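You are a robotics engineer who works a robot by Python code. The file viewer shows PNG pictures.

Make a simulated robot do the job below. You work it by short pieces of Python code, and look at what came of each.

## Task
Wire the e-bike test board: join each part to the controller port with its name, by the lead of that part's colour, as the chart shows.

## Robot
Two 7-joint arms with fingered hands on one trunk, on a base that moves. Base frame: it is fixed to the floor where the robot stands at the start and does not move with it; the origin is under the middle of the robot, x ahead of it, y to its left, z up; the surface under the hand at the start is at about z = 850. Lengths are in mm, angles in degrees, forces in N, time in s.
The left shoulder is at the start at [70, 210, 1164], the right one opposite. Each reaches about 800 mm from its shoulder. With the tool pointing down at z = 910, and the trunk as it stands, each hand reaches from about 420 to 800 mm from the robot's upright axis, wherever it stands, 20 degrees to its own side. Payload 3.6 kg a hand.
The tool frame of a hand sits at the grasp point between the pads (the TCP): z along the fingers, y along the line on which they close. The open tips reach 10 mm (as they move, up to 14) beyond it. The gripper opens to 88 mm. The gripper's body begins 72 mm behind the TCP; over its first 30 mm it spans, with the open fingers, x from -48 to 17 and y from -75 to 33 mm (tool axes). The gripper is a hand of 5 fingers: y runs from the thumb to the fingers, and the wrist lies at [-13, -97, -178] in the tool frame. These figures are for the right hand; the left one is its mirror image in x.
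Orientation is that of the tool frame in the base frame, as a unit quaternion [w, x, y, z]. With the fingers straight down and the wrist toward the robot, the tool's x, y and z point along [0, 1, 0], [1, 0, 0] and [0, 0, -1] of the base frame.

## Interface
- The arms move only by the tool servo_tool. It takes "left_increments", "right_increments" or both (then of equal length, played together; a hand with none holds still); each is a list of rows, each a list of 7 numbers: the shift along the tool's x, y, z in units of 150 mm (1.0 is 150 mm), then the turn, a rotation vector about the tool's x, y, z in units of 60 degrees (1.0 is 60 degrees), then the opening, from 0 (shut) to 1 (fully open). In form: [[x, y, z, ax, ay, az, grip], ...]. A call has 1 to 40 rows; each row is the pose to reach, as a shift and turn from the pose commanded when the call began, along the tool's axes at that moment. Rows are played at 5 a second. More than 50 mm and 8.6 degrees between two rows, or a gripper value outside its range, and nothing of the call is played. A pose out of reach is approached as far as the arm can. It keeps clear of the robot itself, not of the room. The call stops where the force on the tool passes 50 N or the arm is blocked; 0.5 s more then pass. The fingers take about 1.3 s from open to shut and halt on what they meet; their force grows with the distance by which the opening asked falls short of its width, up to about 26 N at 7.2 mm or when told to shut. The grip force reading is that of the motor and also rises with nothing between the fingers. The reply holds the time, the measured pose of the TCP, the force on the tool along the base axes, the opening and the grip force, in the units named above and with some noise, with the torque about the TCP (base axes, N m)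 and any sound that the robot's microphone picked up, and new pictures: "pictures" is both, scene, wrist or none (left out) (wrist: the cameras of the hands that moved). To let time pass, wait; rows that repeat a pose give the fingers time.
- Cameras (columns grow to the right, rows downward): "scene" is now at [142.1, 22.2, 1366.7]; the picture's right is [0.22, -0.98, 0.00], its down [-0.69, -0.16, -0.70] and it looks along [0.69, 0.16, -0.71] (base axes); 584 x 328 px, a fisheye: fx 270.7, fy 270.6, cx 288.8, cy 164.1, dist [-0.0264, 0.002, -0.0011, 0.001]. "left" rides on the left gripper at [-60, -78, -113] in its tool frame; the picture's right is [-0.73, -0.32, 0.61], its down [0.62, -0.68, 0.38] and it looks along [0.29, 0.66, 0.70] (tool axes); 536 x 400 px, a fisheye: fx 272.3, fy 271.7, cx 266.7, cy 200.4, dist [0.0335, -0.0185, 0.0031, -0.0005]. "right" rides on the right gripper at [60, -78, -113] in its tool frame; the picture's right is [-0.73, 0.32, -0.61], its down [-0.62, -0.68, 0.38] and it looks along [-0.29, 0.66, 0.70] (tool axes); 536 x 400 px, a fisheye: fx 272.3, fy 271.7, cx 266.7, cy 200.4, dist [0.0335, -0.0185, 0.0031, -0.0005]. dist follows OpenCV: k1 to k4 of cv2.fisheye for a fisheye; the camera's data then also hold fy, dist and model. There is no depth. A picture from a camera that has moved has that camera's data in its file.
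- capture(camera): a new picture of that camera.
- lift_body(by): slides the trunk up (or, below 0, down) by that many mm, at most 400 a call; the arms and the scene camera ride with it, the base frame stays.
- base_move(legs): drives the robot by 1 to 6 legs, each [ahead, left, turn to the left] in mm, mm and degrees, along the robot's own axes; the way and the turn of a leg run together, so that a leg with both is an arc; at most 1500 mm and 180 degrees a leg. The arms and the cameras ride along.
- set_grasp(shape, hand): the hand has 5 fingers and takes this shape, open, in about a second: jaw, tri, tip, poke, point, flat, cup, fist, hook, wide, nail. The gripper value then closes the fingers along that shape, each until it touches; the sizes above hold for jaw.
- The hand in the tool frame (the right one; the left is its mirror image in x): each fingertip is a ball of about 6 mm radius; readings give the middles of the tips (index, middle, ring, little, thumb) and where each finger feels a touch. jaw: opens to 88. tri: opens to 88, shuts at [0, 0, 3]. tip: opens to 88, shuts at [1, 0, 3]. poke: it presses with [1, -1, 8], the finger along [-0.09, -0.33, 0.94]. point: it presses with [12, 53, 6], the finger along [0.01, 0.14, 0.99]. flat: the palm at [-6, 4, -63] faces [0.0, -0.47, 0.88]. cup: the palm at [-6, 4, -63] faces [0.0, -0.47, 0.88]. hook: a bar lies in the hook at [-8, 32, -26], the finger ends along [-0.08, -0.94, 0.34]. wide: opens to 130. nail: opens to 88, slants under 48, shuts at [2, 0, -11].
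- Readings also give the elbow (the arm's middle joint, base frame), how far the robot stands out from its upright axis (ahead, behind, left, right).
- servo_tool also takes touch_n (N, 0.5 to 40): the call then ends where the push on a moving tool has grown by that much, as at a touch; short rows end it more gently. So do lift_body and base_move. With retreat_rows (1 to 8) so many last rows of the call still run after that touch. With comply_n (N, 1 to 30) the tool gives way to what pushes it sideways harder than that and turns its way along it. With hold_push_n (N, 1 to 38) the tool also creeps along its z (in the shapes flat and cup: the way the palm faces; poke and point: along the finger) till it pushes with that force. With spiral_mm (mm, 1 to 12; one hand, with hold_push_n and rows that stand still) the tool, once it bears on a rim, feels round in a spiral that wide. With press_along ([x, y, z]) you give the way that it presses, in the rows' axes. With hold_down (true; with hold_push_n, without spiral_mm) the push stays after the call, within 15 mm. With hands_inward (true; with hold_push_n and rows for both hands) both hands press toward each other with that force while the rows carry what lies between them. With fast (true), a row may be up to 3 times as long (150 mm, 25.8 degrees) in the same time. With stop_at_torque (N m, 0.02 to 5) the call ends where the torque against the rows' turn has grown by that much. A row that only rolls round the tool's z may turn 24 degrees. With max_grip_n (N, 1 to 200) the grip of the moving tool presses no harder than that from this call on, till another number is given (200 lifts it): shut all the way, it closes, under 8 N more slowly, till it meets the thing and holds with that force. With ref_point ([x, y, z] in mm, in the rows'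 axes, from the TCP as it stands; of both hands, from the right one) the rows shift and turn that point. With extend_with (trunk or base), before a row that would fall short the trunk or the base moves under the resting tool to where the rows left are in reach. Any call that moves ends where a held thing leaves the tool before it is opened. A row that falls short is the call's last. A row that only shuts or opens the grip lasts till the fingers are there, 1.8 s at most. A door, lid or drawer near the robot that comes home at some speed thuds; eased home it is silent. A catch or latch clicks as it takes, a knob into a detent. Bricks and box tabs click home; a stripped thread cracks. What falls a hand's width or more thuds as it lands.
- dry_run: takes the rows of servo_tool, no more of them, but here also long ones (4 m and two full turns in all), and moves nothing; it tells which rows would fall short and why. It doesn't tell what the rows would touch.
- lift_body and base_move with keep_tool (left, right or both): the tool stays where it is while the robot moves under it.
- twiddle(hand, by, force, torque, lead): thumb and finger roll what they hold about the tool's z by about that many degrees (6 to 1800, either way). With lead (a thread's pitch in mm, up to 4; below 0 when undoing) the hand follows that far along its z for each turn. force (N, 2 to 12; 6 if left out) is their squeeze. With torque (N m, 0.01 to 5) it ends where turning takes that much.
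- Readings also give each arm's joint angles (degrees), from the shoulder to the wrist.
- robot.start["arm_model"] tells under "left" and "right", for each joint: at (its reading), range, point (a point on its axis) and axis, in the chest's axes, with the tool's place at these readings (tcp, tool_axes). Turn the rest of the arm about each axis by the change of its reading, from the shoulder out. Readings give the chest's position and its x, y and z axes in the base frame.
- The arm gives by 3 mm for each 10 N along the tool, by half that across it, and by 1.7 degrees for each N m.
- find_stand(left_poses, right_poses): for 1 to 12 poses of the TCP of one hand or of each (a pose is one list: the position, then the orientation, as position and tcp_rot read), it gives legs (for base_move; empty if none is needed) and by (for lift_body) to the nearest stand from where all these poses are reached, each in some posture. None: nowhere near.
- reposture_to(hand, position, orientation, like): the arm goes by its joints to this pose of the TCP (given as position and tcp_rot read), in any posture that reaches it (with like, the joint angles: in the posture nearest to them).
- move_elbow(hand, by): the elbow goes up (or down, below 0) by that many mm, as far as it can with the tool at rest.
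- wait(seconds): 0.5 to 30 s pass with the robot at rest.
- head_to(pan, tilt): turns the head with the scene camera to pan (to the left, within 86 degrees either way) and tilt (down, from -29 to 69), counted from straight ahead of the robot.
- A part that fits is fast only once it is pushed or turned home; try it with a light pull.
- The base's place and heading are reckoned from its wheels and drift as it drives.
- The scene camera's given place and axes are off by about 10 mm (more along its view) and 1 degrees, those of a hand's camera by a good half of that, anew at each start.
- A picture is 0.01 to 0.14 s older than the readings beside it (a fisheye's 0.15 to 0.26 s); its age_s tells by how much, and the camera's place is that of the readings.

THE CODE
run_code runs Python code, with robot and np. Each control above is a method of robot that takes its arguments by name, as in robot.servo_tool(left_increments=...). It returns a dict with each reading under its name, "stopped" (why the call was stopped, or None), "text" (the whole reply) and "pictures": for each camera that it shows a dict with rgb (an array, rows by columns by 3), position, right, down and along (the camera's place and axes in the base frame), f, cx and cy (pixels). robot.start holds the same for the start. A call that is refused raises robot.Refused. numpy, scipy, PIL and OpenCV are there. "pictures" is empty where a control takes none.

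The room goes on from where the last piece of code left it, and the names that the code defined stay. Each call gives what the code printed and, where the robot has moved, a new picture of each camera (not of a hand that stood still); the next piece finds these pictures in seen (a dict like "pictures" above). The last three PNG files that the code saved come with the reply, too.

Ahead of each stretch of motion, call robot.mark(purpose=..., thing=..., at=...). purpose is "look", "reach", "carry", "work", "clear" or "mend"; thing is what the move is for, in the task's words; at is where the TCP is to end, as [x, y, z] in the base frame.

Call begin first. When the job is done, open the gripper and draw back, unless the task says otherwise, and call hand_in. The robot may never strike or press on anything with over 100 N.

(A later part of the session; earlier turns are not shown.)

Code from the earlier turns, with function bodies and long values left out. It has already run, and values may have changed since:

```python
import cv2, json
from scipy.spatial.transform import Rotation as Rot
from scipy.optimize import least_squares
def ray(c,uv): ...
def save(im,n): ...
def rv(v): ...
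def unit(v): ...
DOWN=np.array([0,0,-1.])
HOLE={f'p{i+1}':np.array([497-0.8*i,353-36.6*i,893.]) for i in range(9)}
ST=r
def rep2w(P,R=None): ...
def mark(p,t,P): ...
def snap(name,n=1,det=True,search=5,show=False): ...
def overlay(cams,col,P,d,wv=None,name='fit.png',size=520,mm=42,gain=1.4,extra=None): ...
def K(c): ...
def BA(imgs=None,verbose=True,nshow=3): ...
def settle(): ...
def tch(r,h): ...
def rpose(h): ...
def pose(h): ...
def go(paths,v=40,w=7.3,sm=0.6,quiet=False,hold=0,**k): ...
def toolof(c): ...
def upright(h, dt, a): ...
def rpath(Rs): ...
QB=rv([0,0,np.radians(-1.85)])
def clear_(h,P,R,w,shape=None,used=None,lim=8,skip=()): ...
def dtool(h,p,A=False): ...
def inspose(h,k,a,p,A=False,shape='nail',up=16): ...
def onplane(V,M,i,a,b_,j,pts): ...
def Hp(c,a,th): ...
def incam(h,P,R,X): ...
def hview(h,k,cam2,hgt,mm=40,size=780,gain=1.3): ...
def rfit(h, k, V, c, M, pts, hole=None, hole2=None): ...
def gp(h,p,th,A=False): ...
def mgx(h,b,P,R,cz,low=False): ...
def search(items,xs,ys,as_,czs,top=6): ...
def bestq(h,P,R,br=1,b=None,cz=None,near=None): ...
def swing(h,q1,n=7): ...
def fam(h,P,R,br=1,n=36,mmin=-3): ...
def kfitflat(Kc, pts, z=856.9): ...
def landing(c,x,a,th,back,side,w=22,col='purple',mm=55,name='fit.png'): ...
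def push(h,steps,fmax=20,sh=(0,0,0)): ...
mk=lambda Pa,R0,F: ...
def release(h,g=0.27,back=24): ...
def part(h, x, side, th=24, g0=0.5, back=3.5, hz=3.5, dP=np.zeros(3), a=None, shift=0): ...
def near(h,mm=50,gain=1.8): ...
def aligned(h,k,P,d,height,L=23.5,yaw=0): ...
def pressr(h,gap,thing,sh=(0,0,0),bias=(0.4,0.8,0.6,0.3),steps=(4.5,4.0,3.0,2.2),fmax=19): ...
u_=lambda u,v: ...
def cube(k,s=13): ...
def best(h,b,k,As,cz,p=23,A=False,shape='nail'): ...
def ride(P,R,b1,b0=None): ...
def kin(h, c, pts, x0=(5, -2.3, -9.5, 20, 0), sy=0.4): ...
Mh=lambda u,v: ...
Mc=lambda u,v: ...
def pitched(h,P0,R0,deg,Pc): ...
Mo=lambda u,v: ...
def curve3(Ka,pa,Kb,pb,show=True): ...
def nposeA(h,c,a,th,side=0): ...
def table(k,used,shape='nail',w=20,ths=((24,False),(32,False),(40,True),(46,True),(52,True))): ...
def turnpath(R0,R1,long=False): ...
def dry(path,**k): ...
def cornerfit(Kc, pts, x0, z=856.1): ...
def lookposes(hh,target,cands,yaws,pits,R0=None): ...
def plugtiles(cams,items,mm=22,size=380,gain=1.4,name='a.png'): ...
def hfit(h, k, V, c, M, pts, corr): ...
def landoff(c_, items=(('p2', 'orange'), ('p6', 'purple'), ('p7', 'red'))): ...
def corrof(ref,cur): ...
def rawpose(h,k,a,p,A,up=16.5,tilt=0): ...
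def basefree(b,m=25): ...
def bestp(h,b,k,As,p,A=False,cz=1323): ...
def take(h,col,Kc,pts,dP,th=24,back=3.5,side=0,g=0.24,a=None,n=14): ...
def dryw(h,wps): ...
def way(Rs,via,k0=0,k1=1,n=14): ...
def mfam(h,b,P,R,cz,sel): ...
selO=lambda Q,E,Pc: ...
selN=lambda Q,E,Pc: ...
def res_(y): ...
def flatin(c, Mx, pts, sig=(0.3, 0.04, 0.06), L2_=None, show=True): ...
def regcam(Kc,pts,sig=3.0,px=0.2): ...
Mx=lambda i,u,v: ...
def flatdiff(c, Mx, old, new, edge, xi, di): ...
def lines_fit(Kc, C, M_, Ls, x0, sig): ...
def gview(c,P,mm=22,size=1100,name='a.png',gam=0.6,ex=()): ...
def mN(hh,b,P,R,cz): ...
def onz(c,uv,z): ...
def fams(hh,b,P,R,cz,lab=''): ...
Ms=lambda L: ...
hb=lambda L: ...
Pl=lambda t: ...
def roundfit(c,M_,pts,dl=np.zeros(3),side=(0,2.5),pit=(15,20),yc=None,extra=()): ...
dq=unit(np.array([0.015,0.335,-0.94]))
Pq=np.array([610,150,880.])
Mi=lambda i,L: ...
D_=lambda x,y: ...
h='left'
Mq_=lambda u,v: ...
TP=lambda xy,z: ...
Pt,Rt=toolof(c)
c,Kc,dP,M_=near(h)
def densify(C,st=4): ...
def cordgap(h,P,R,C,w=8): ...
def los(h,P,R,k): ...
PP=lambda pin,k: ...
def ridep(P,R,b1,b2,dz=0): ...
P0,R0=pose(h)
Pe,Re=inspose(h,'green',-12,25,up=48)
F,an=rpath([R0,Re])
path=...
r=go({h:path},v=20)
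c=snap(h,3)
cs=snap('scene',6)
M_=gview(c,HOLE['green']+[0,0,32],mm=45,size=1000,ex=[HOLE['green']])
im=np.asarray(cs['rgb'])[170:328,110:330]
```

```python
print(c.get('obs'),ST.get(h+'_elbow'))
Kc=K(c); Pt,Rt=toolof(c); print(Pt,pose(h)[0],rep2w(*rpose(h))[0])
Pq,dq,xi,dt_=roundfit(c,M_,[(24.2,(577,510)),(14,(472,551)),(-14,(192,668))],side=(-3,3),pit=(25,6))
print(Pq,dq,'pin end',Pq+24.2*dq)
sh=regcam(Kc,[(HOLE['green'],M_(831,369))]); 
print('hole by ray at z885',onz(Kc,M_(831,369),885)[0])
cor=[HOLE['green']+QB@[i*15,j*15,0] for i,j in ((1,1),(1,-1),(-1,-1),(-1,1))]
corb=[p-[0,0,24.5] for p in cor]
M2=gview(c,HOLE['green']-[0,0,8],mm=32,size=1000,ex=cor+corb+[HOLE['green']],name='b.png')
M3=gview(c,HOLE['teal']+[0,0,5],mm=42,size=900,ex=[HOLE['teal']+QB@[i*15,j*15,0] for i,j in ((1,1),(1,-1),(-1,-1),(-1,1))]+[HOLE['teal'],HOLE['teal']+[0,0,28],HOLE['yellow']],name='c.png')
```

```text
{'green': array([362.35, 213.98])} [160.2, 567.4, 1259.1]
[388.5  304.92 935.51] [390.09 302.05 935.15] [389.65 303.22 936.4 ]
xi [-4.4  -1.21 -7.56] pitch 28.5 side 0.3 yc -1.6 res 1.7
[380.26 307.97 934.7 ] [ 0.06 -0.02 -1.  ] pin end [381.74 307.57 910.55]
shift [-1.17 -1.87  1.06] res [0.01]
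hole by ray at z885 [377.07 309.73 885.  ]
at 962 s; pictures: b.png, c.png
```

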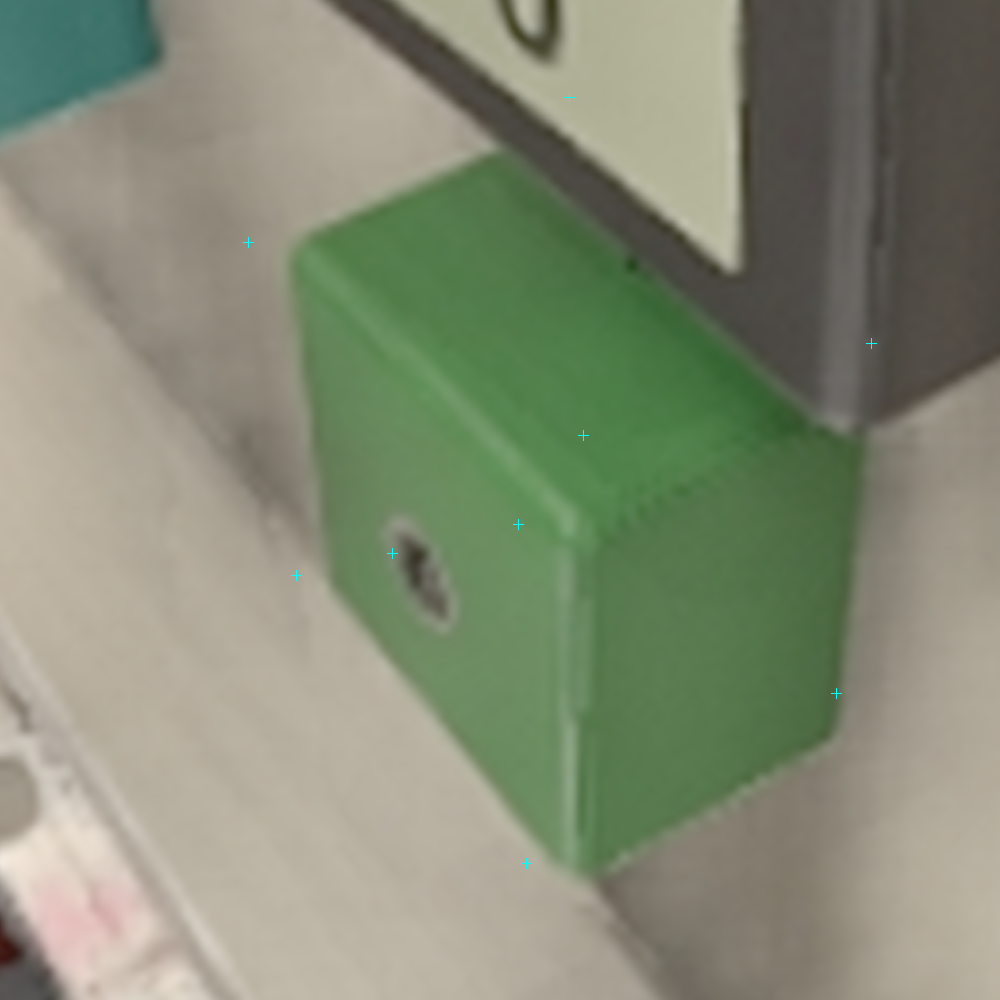

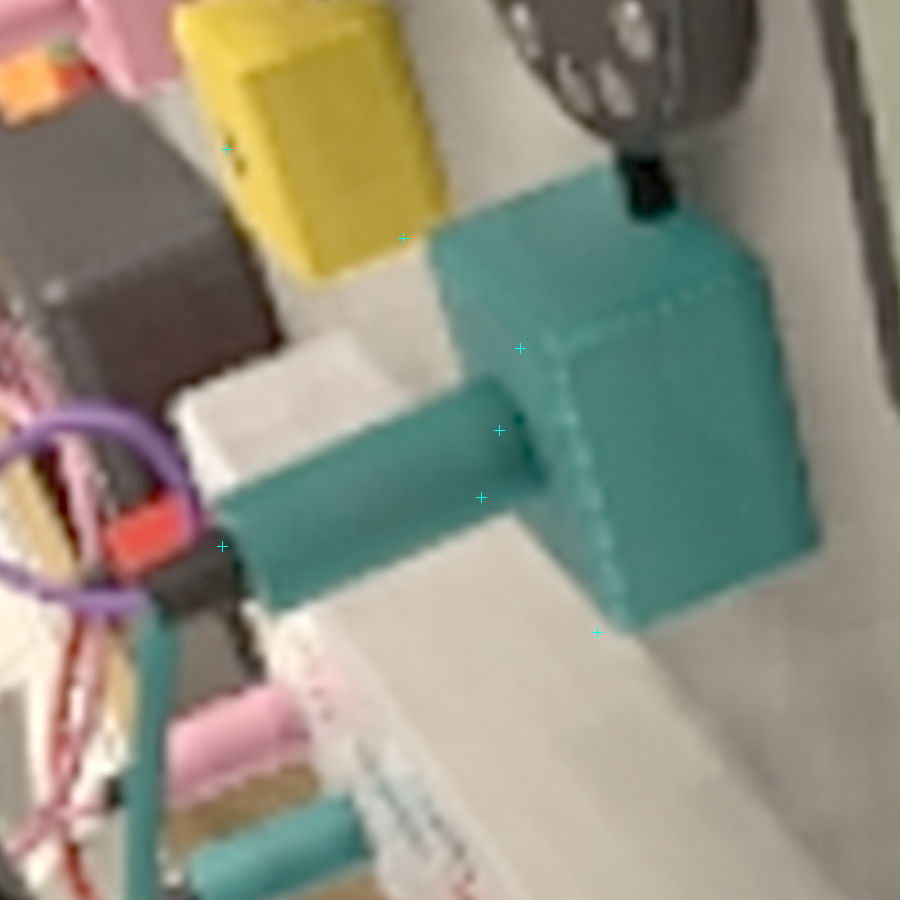

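```python
true=np.array([389.5,301.0,935.7]); off=pose(h)[0]-true
R=upright(h,dtool(h,28.0),-12); P=HOLE['green']+[0,0,24.2+3.0]-R@xi+off
print(P,clear_(h,P-[0,0,13],R,8,skip=('Sgreen',),lim=14))
mark('carry','green lead to display socket',P)
r=go({h:[(P+[0,0,7],R,0),(P,R,0)]},v=6,sm=0.3)
c=snap(h,5); cs=snap('scene',8); cr=snap('right',8); BA(verbose=False); print(c.get('obs'),toolof(c)[0],pose(h)[0])
M_=gview(c,HOLE['green']+[0,0,16],mm=32,size=1000,ex=[HOLE['green']])
overlay([K(cs),K(cr)],'green',HOLE['green']+[0,0,27.2],DOWN,mm=45,size=700,gain=1.4,extra=[HOLE['green']])
```

```text
[387.2  303.74 911.93] []
t 962.9 stopped: None | base [98.9, 131.3, -20.7] chest z 1404.3
  >> left_touch [[-2.1, 4.7, -10.1], None, None, None, [-1.0, -7.9, -9.8]]
  >> left joints allow a turn about the tool's z of [70.0, -120.0]
  left [387.09 303.67 912.31] F [-0.4, 0.7, -0.3] w 6.0 gf 7.1 q [ -50   50  -24  103 -146  -31   94]
{} [384.59 304.76 912.58] [387.12 303.56 912.31]
at 963 s; pictures: scene, left, a.png, fit.png
```

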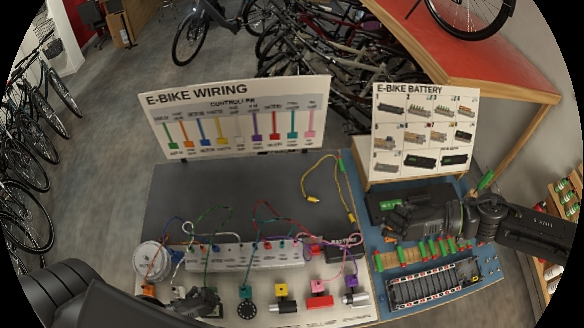

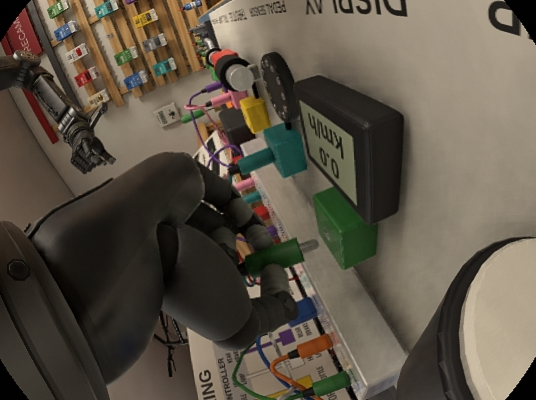

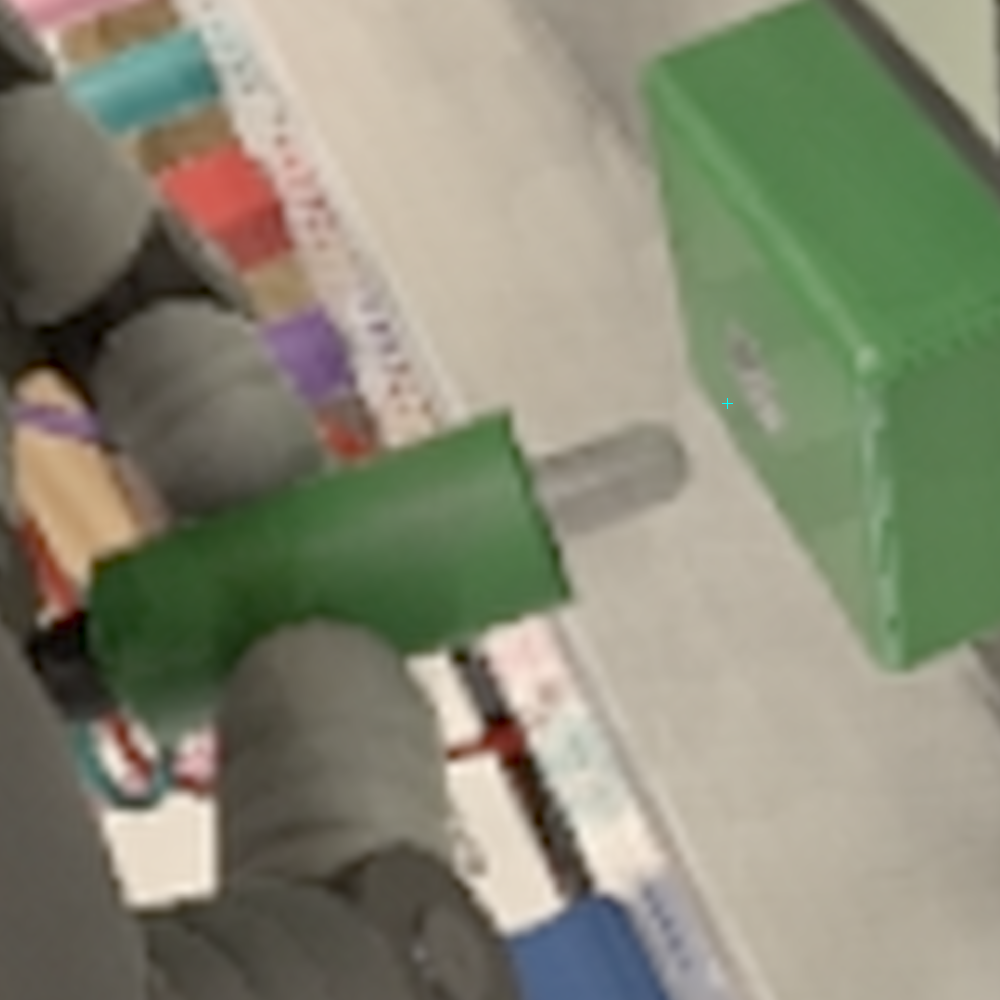

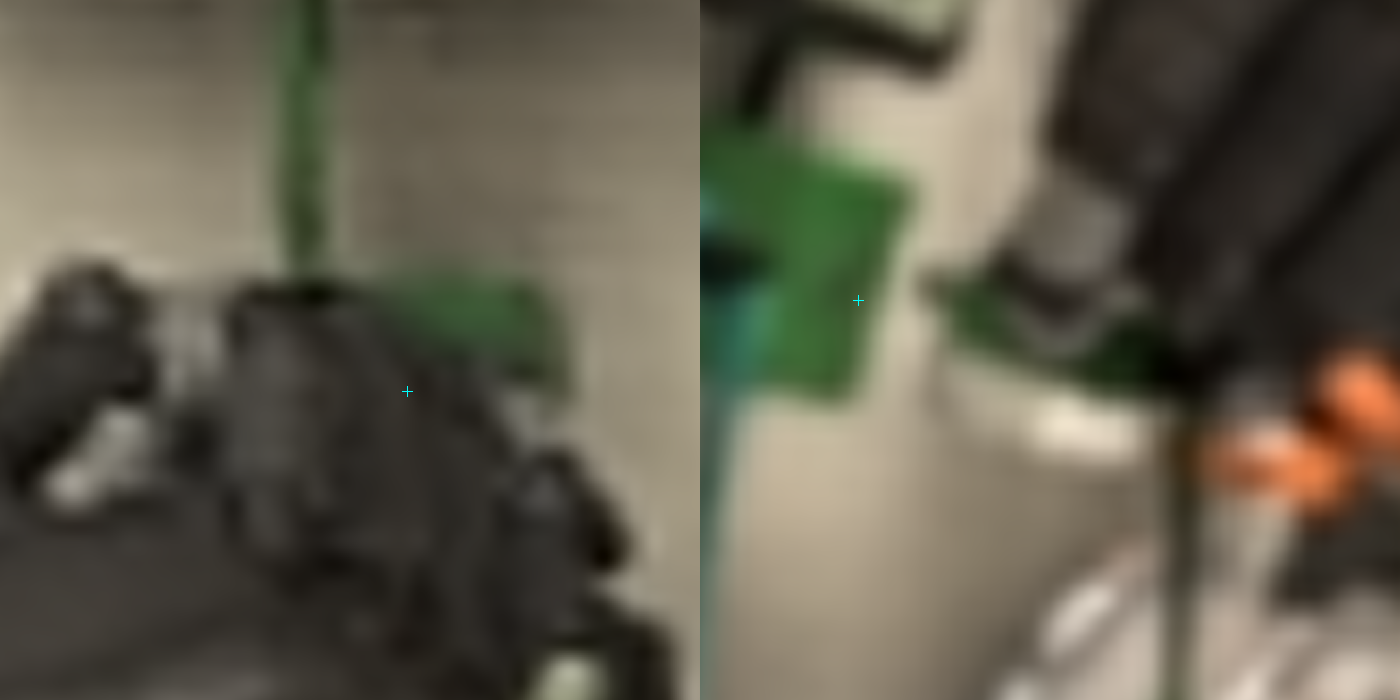

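```python
Kc=K(c); Pt,Rt=toolof(c); print('rot err',np.degrees(Rot.from_matrix(pose(h)[1]@Rt.T).as_rotvec()))
Pq,dq,xi,dt_=roundfit(c,M_,[(24.2,(690,456)),(14,(541,505)),(-14,(128,650))],side=(-3,3),pit=(25,6))
E=Pq+24.2*dq; print(Pq,dq,'pin end',E)
rh=ray(Kc,M_(753,381))[0]; C=Kc['position']; lat=unit(np.cross([0,0,1.],rh)); 
t=((E-C)[:2]@rh[:2])/(rh[:2]@rh[:2]); Hh=C+t*rh; print('hole at same depth',Hh,'diff',Hh-E,'lat',lat,(Hh-E)@lat,'ray',rh)
M4=gview(cr,HOLE['green']+[0,0,16],mm=60,size=1000,ex=[HOLE['green'],HOLE['green']+[0,0,3],HOLE['green']+[0,0,13],HOLE['green']+[0,0,41],HOLE['teal'],HOLE['teal']+[0,0,36]]+cor,name='b.png',gam=0.8)
```

```text
rot err [ 0.16  0.01 -0.06]
xi [-3.76 -1.41 -7.06] pitch 32.9 side -1.0 yc -1.6 res 1.2
[377.05 307.8  912.56] [ 0.09 -0.   -1.  ] pin end [379.2  307.68 888.46]
hole at same depth [377.39 305.62 882.96] diff [-1.81 -2.06 -5.5 ] lat [ 0.66  0.75 -0.  ] -2.738113781742753 ray [ 0.73 -0.64 -0.22]
at 963 s; pictures: b.png
```

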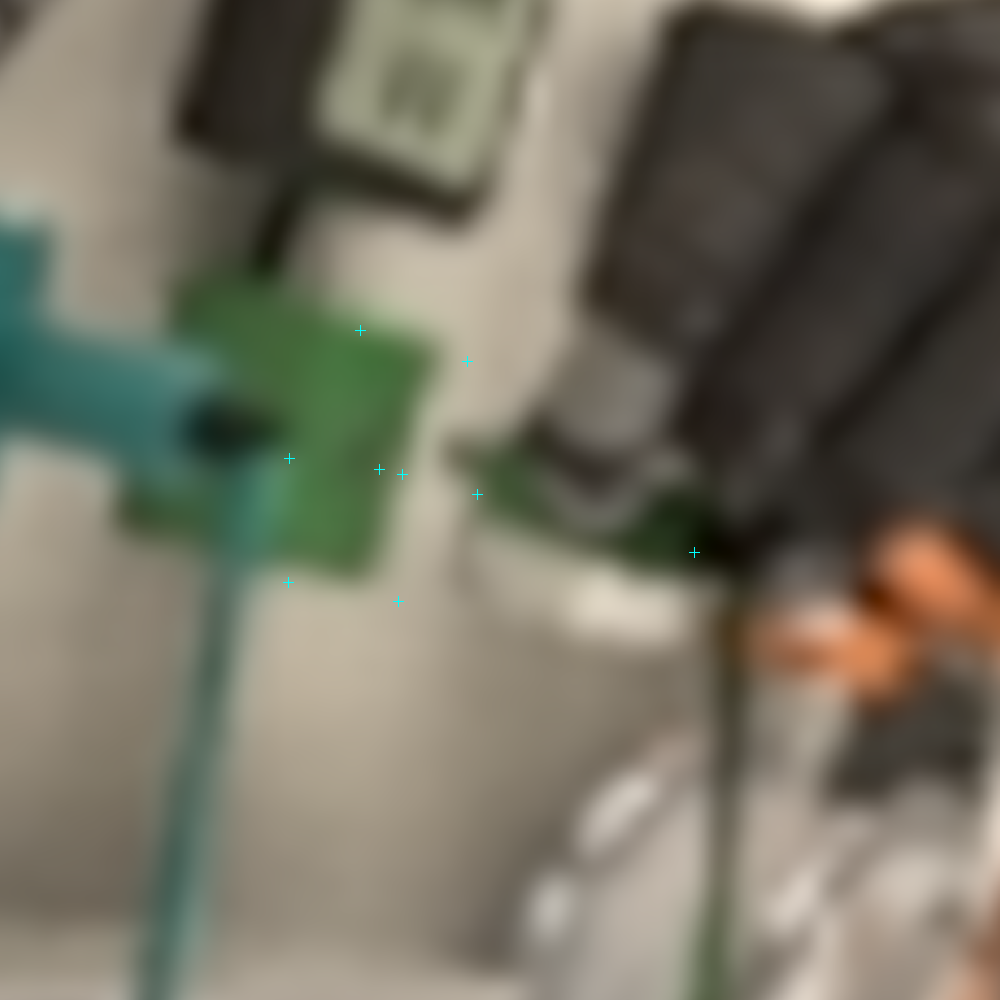

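```python
Ma=gview(c,(HOLE['p1']+HOLE['p2'])/2+[0,0,14],mm=40,size=900,ex=[HOLE[k]+[0,0,z] for k in ('p1','p2') for z in (0,14,28)],name='b.png')
Mb=gview(c,HOLE['teal']+[0,0,10],mm=32,size=900,ex=[HOLE['teal']+[0,0,z] for z in (0,14,28)],name='c.png')
```

```text
at 963 s; pictures: b.png, c.png
```

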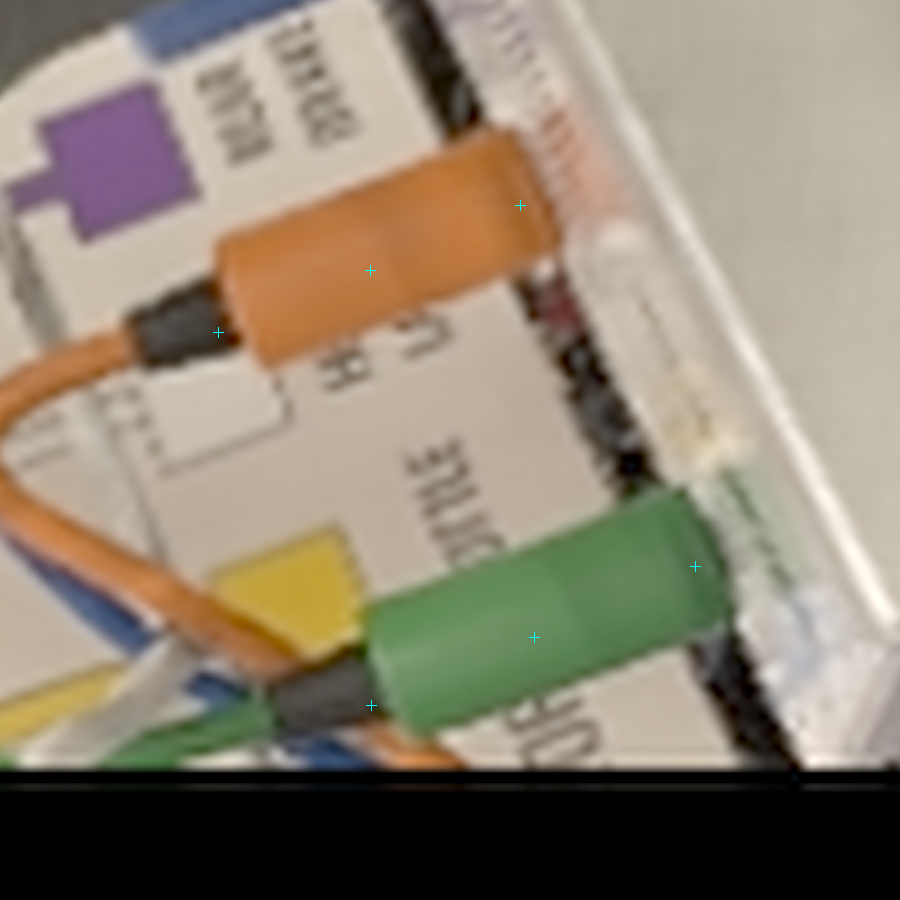

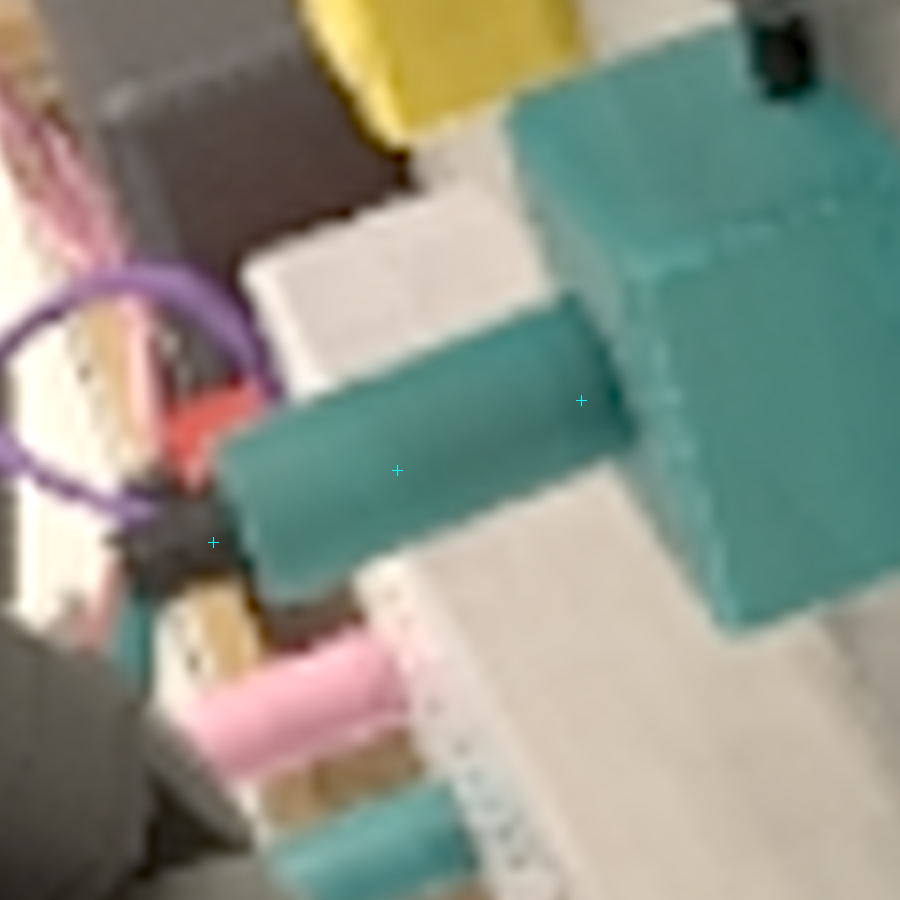

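```python
def regcam6(Kc,pts,sig=3.0,sr=0.25,px=0.25):
    def res(y):
        o=[y[:3]/sig,y[3:]/sr]; Rr=rv(np.radians(y[3:]))
        for X,u in pts:
            r_=Rr@ray(Kc,u)[0]; w=X-Kc['position']-y[:3]; o.append((w-(w@r_)*r_)/px)
        return np.concatenate(o)
    s=least_squares(res,np.zeros(6)); cov=np.linalg.inv(s.jac.T@s.jac); print('shift',s.x,'sd',np.sqrt(np.diag(cov))[:3],'res',np.round(np.linalg.norm(s.fun[6:].reshape(-1,3),axis=1)*px,2))
    Rr=rv(np.radians(s.x[3:])); return (lambda X:Kc['position']+s.x[:3]+Rr@(X-Kc['position'])),Rr
U=lambda k,z:HOLE[k]+[0,0,z]
TF,Rr=regcam6(Kc,[(U('green',-0.3),M_(753,381)),(U('p1',27),Ma(392,672)),(U('p2',27),Ma(243,304)),(U('teal',27),Mb(247,524)),(U('p1',0),Ma(708,552)),(U('p2',0),Ma(533,188)),(U('teal',0),Mb(597,376))])
print('pin end',TF(E)-HOLE['green'],'centre',TF(Pq)-HOLE['green'],'tool',TF(Pt)-pose(h)[0])
```

```text
shift [-0.15  0.64  1.43 -0.12 -0.02  0.16] sd [0.34 0.5  0.59] res [0.29 0.66 0.34 0.5  0.62 0.27 0.48]
pin end [0.99 2.86 5.16] centre [-1.16  3.02 29.27] tool [-2.43  2.15  1.93]
at 963 s; pictures: none, as the robot has not moved
```

```python
P0,R0=pose(h); Et=xi+24.2*dt_   # pin end in the tool frame
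Ecur=P0+R0@Et; dE=TF(E)-HOLE['green']
R=upright(h,dtool(h,34.0),-12)
tgt=Ecur-dE+[-0.4,0,0]      # pin end on the hole, in commanded terms
Pz=lambda z:tgt+[0,0,z]-R@Et
mark('work','green lead into display socket',Pz(-10))
r=go({h:[(Pz(2.2),R,0)]},v=3,sm=0.3,quiet=True)
r=go({h:[(Pz(-3.8),R,0)]},v=2.0,sm=0.3,touch_n=3); tch(r,h)
c=snap(h,3)
M_=gview(c,HOLE['green']+[0,0,14],mm=28,size=1000,ex=[HOLE['green']])
```

```text
t 965.5 stopped: stopped in row 4 (left hand): the force on the tool changed by as much as was asked; the commanded pose now lies on the row's line, as far along as the tool got | base [98.9, 131.3, -20.7] chest z 1404.1
  >> left_touch [[-3.5, 5.1, -9.6], None, None, None, [-1.7, -8.4, -10.3]]
  >> left joints allow a turn about the tool's z of [60.0, -140.0]
  >> stopped in row 4 (left hand) the force on the tool changed by as much as was asked; the commanded pose now lies on the row's line, as far along as the tool got
  left [388.8  299.21 905.4 ] F [0.5, -1.2, 1.6] w 5.9 gf 11.1 q [ -48   53  -27  106 -138  -25   91]
   w 5.9 gf 11.1 tips [-4.2, 6.7, -10.3] [-1.0, -12.2, -12.2] touch [[-3.5, 5.1, -9.6], None, None, None, [-1.7, -8.4, -10.3]]
at 965 s; pictures: scene, left, a.png
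```

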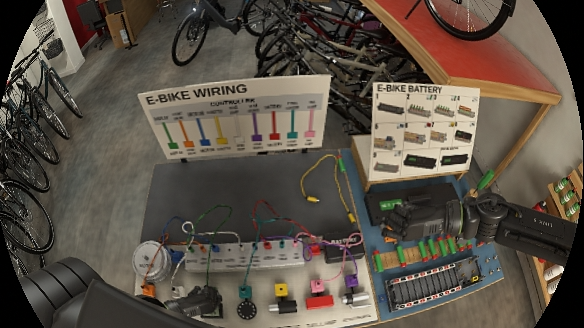

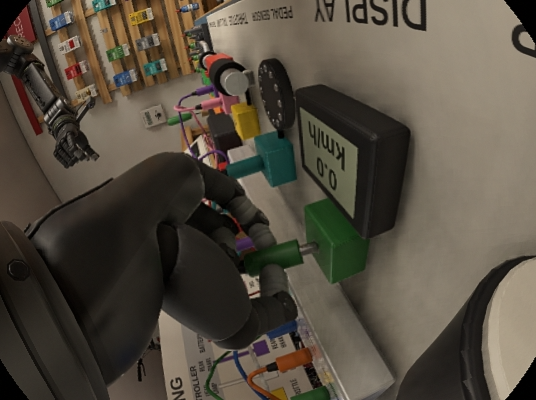

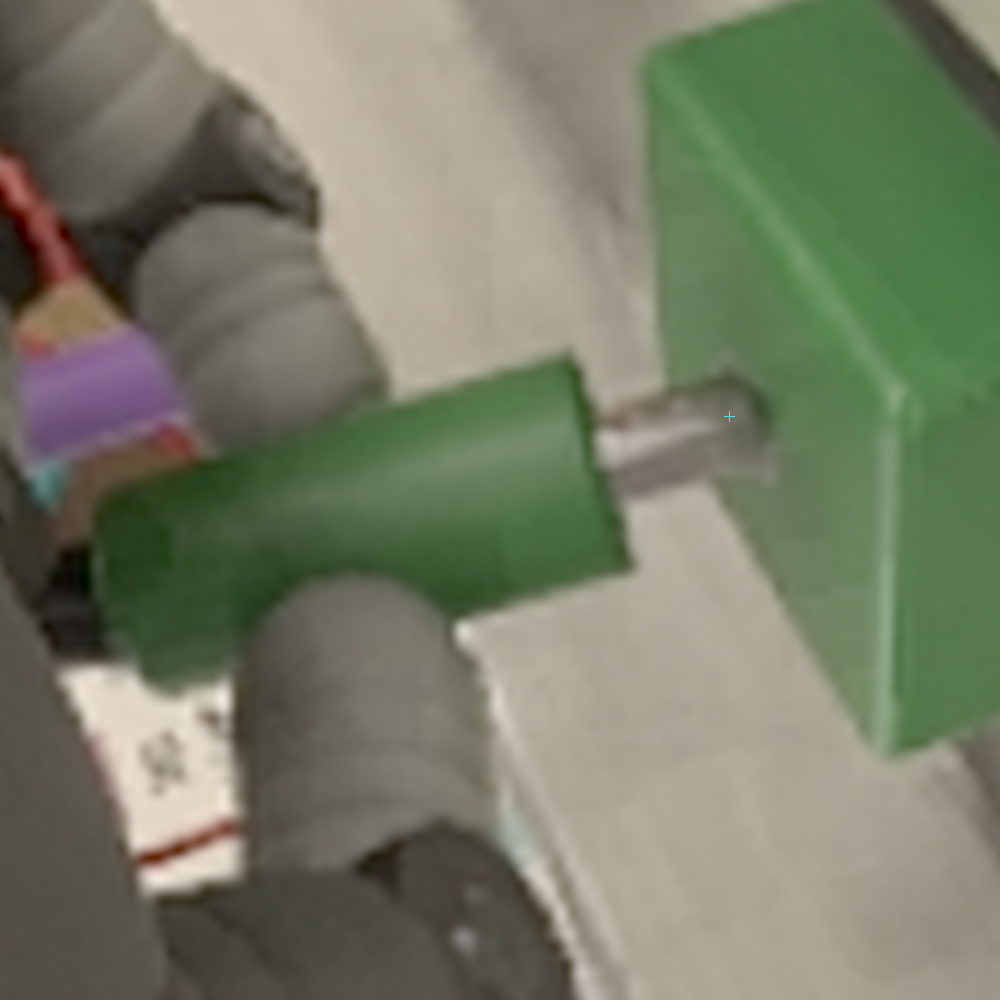

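```python
Kc=K(c); Pt,Rt=toolof(c)
Pq,dq,xi,dt_=roundfit(c,M_,[(14,(603,461)),(-14,(130,600))],side=(-5,5),pit=(34,8))
print(Pq,dq,'F',settle()[h+'_force'],ST[h+'_fingertips'][0],ST[h+'_fingertips'][4],ST[h+'_touch'])
Ma=gview(c,HOLE['p2']+[0,0,14],mm=30,size=700,ex=[HOLE[k]+[0,0,z] for k in ('p1','p2') for z in (0,27)],name='b.png')
Mb=gview(c,HOLE['teal']+[0,0,10],mm=32,size=700,ex=[HOLE['teal']+[0,0,z] for z in (0,27)],name='c.png')
cr=snap('right',8,search=7); BA(verbose=False); print(list(cr['obs']))
M4=gview(cr,HOLE['green']+[0,0,16],mm=45,size=900,ex=[HOLE['green'],HOLE['green']+[0,0,8.3],HOLE['green']+[0,0,36],HOLE['teal']+[0,0,36]]+cor,name='a.png',gam=0.8)
```

```text
xi [-4.01 -2.17 -8.45] pitch 38.0 side -1.2 yc -2.2 res 0.5
[377.99 304.96 906.29] [ 0.07  0.01 -1.  ] F [0.2, -1.2, 3.0] [-3.3, 6.9, -9.9] [-1.0, -12.2, -12.2] [[-1.3, 3.9, -10.2], None, None, None, [-2.6, -7.5, -9.6]]
['yellow']
at 966 s; pictures: scene, b.png, c.png, a.png
```

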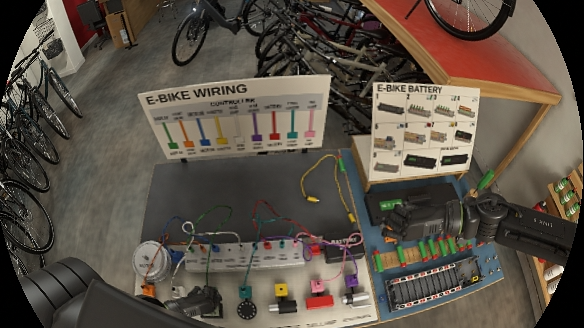

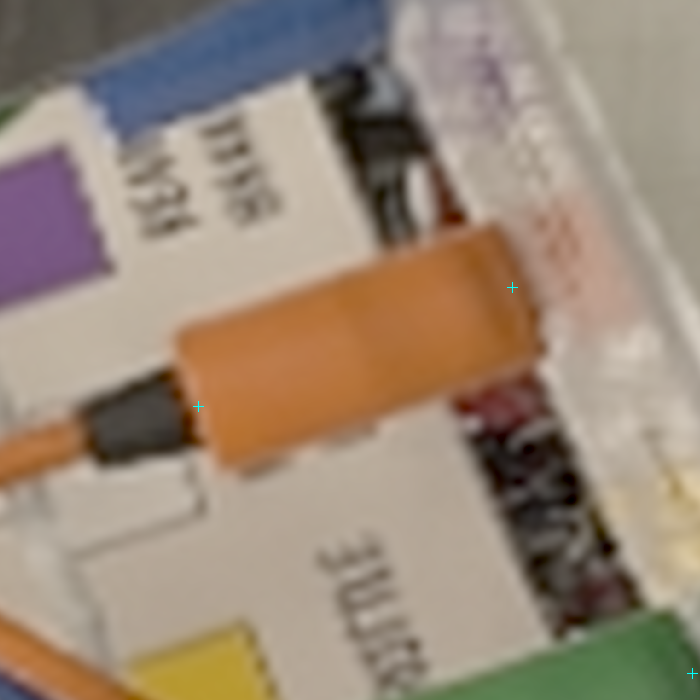

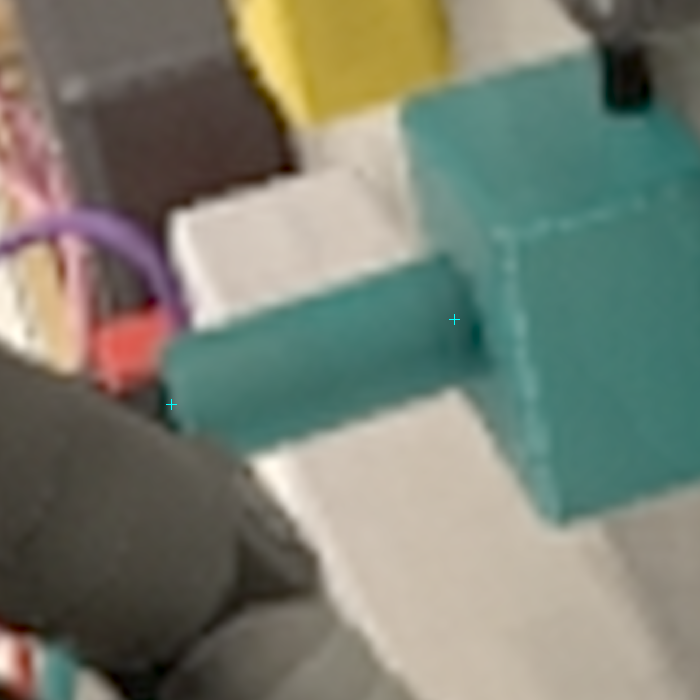

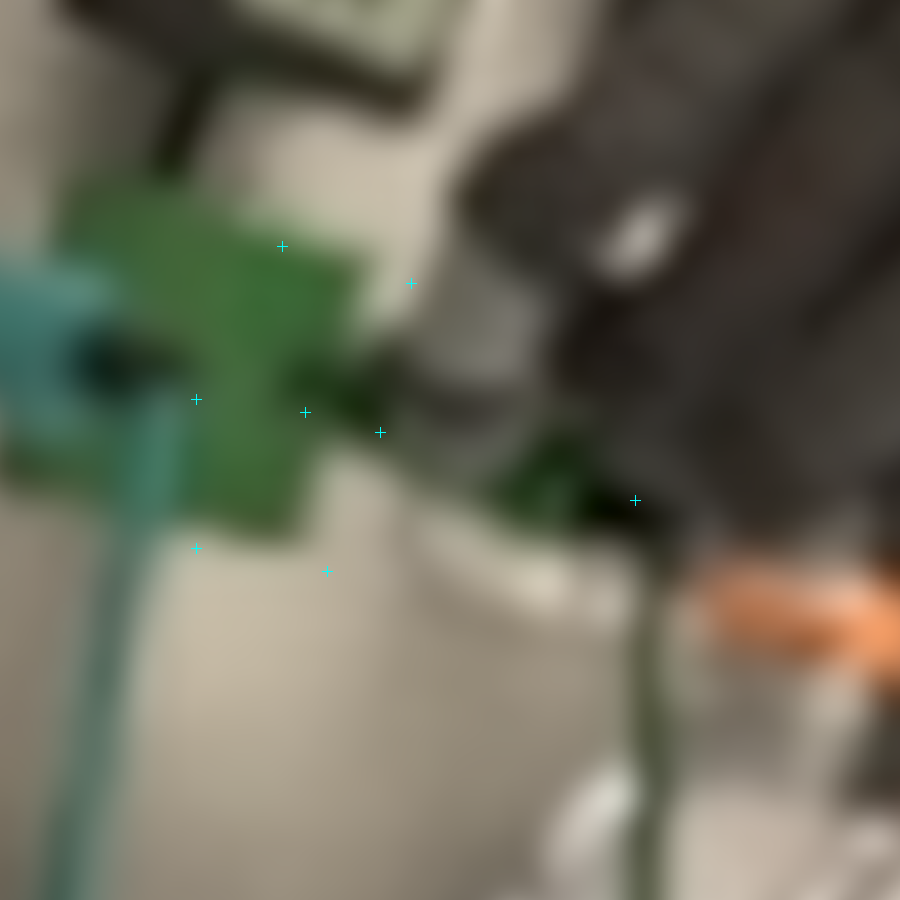

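```python
sn=push(h,(2.2,),fmax=11,sh=(1.5,0.6,0))
c=snap(h,2); Kc=K(c)
M_=gview(c,HOLE['green']+[0,0,14],mm=28,size=1000,ex=[HOLE['green']]); print(ST[h+'_fingertips'][0],ST[h+'_touch'])
```

```text
push [390.2 299.9 904.5] F [ 1.  -1.   7.1] w 5.5 thumb [-2.0, -11.8, -11.9]  
[-3.3, 6.9, -9.9] [[-2.3, 4.4, -9.7], None, None, None, [-2.4, -8.3, -10.4]]
at 967 s; pictures: scene, a.png
```

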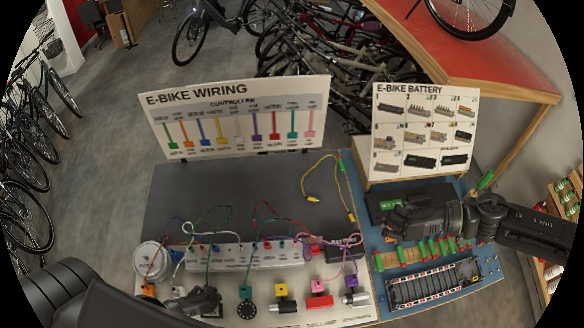

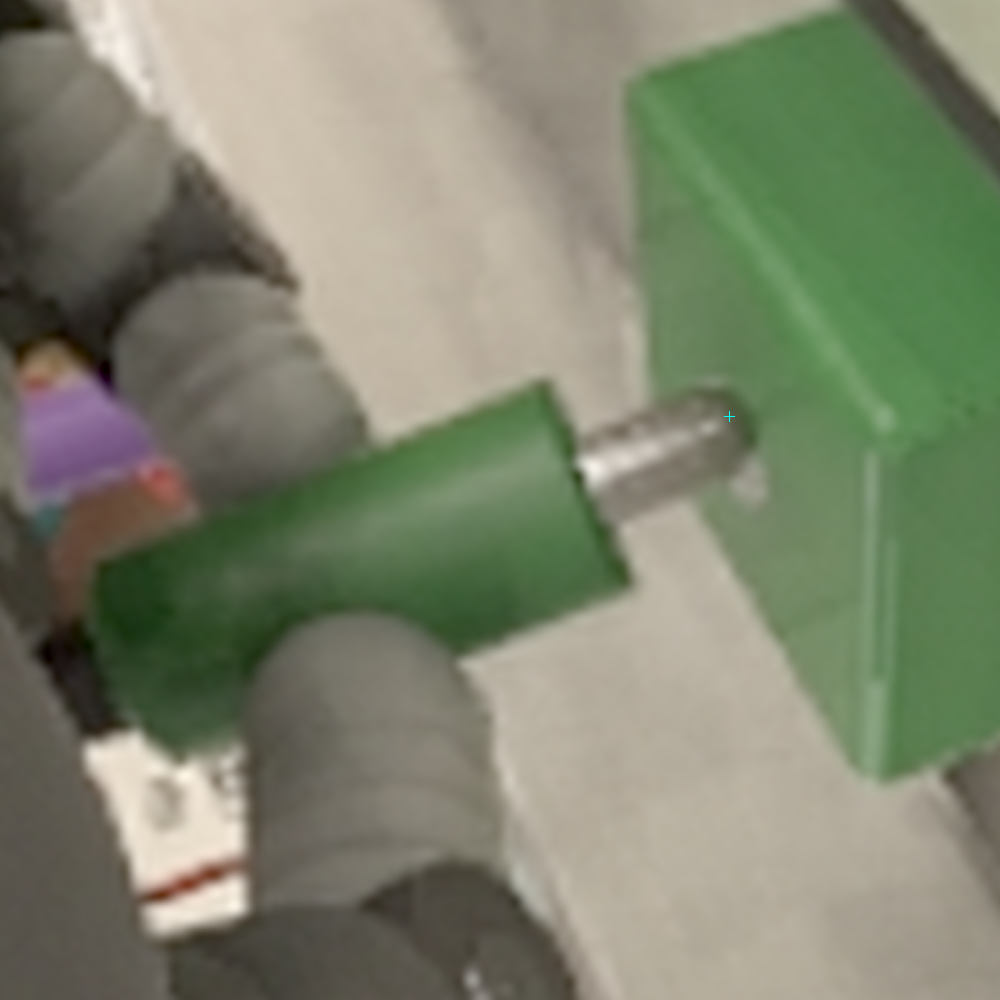

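```python
P0,R0=pose(h); mark('mend','green lead into display socket',P0+[0,0,4.5])
r=go({h:[(P0+[0.3,-0.3,4.8],R0,0)]},v=3,sm=0.3,quiet=True); tch(r,h); print(r[h+'_force'])
c=snap(h,8); Kc=K(c)
M_=gview(c,HOLE['green']+[0,0,16],mm=24,size=1200,ex=[HOLE['green']],gam=0.5)
cr=snap('right',10,search=7)
M4=gview(cr,HOLE['green']+[0,0,16],mm=45,size=900,ex=[HOLE['green'],HOLE['green']+[0,0,12],HOLE['green']+[0,0,40]]+cor,name='b.png',gam=0.8)
```

```text
w 5.2 gf 7.2 tips [-3.6, 7.6, -10.0] [-2.9, -12.3, -10.6] touch [[-2.7, 5.2, -10.3], None, None, None, [-3.0, -8.2, -10.1]]
[0.3, -0.7, -0.6]
at 968 s; pictures: scene, a.png, b.png
```

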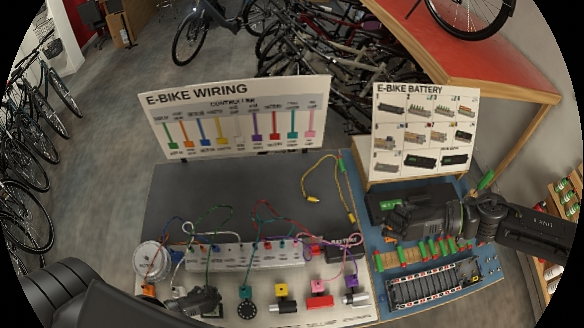

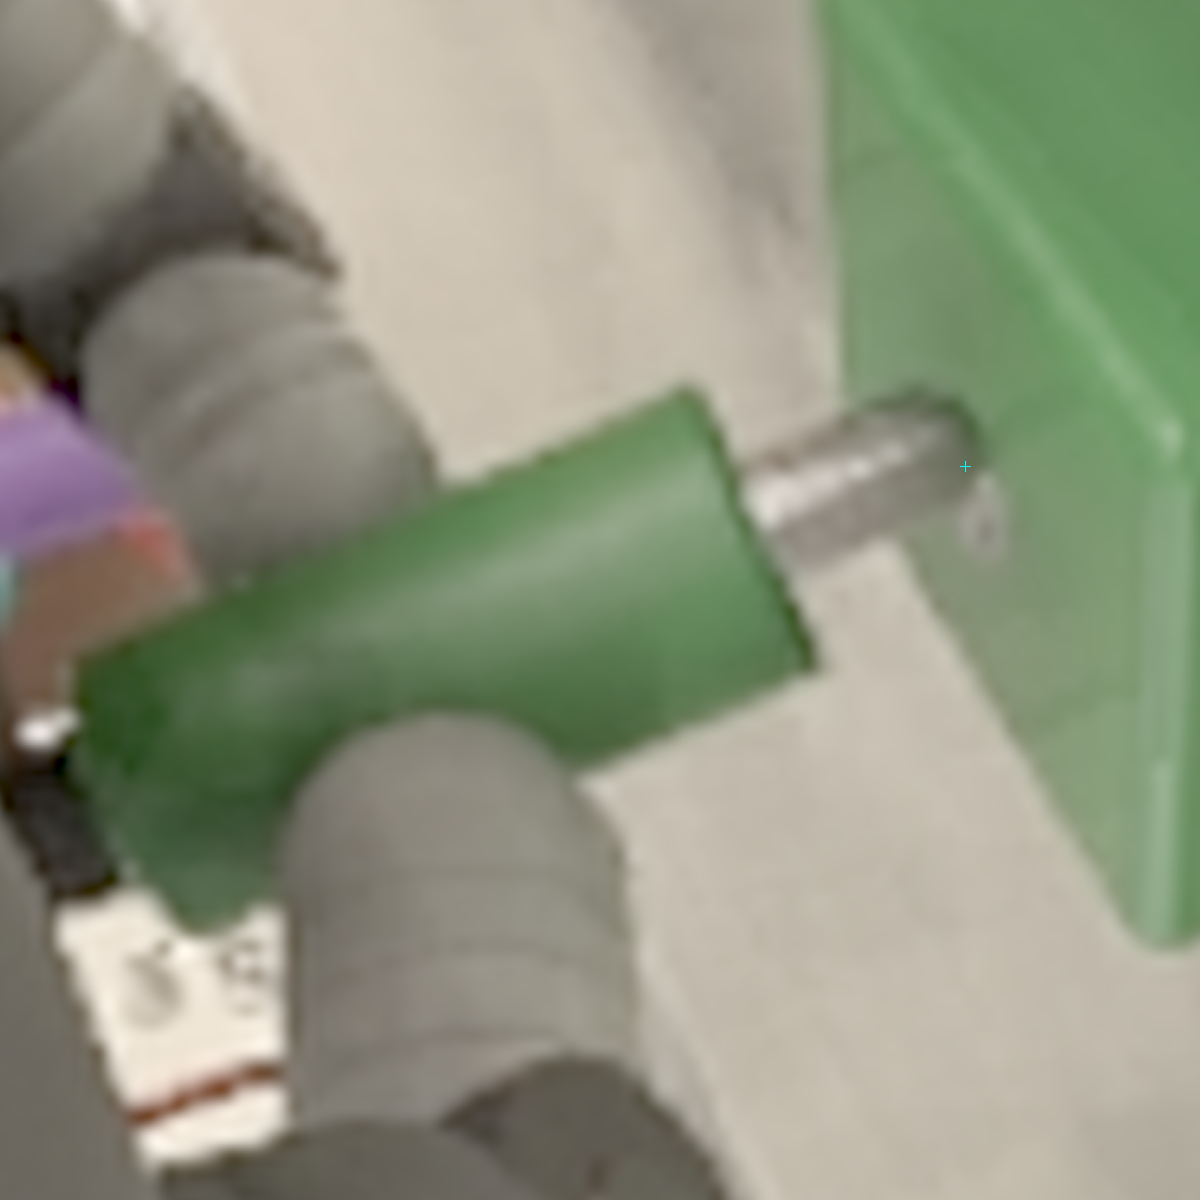

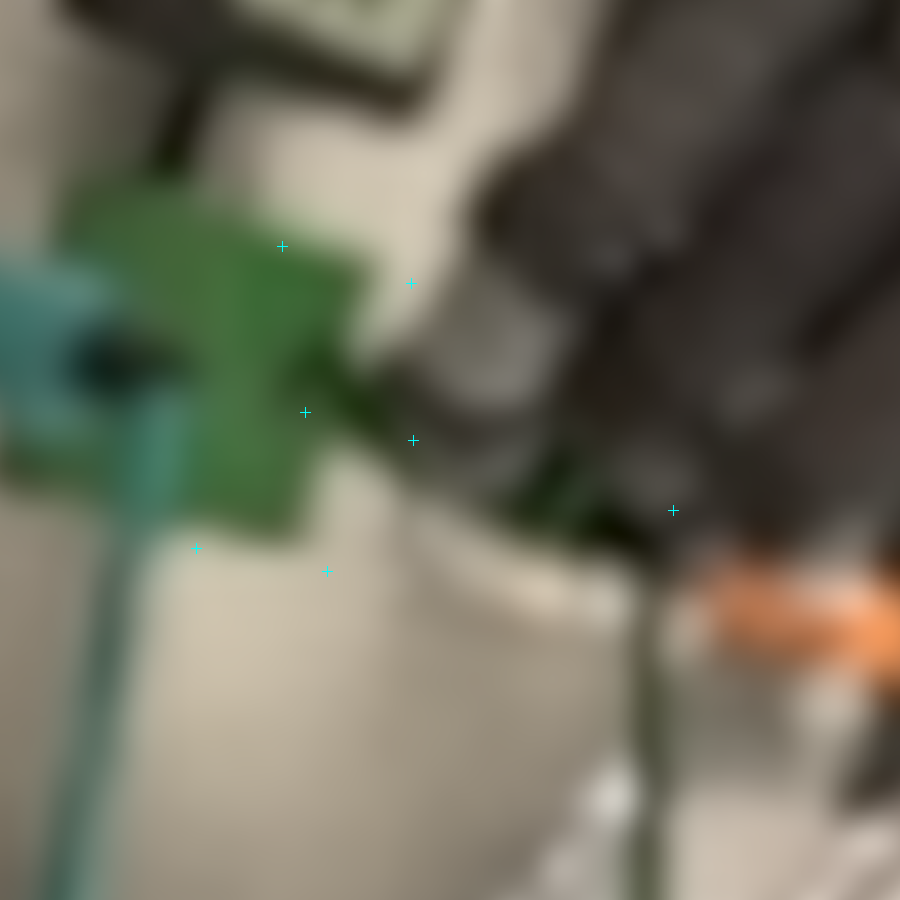

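```python
Pt,Rt=toolof(c)
Pq,dq,xi,dt_=roundfit(c,M_,[(24.2,(987,432)),(14,(753,527)),(-14,(140,802))],side=(-6,0.6),pit=(30,8)); print(dq, Pq+24.2*dq)
P0,R0=pose(h); Et=xi+24.2*dt_; Ecur=P0+R0@Et
lean=np.array([6.8,-2.5]); Rr=rv(np.radians([lean[1],-lean[0],0]))   # takes the tail lean out
print('after',Rr@dq)
R=Rr@R0; tgt=Ecur+[3.3,-1.3,0]; Pz=lambda z:tgt+[0,0,z]-R@Et
print(clear_(h,Pz(-11),R,8,skip=('Sgreen',),lim=14))
mark('mend','green lead into display socket',Pz(1.5))
r=go({h:[(P0+[0,0,1.8],R0,0),(Pz(1.8),R,0)]},v=3,w=4,sm=0.3,quiet=True); tch(r,h); print(r[h+'_force'])
c=snap(h,6); Kc=K(c)
M_=gview(c,HOLE['green']+[0,0,16],mm=24,size=1200,ex=[HOLE['green'],HOLE['green']+[0,0,30]],gam=0.5)
cr=snap('right',10,search=7)
M4=gview(cr,HOLE['green']+[0,0,16],mm=45,size=900,ex=[HOLE['green'],HOLE['green']+[0,0,12],HOLE['green']+[0,0,40]]+cor,name='b.png',gam=0.8)
```

```text
xi [-3.79 -1.99 -8.54] pitch 14.0 side -6.0 yc -1.9 res 1.0
[-0.31  0.18 -0.93] [372.27 309.5  885.3 ]
after [-0.2   0.13 -0.97]
[]
   w 5.6 gf 7.2 tips [-3.1, 7.2, -9.9] [-2.5, -11.2, -12.1] touch [[-2.8, 4.1, -9.6], None, None, None, [-3.4, -8.1, -9.4]]
[0.3, 0.1, 0.5]
at 969 s; pictures: scene, left, a.png, b.png
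```

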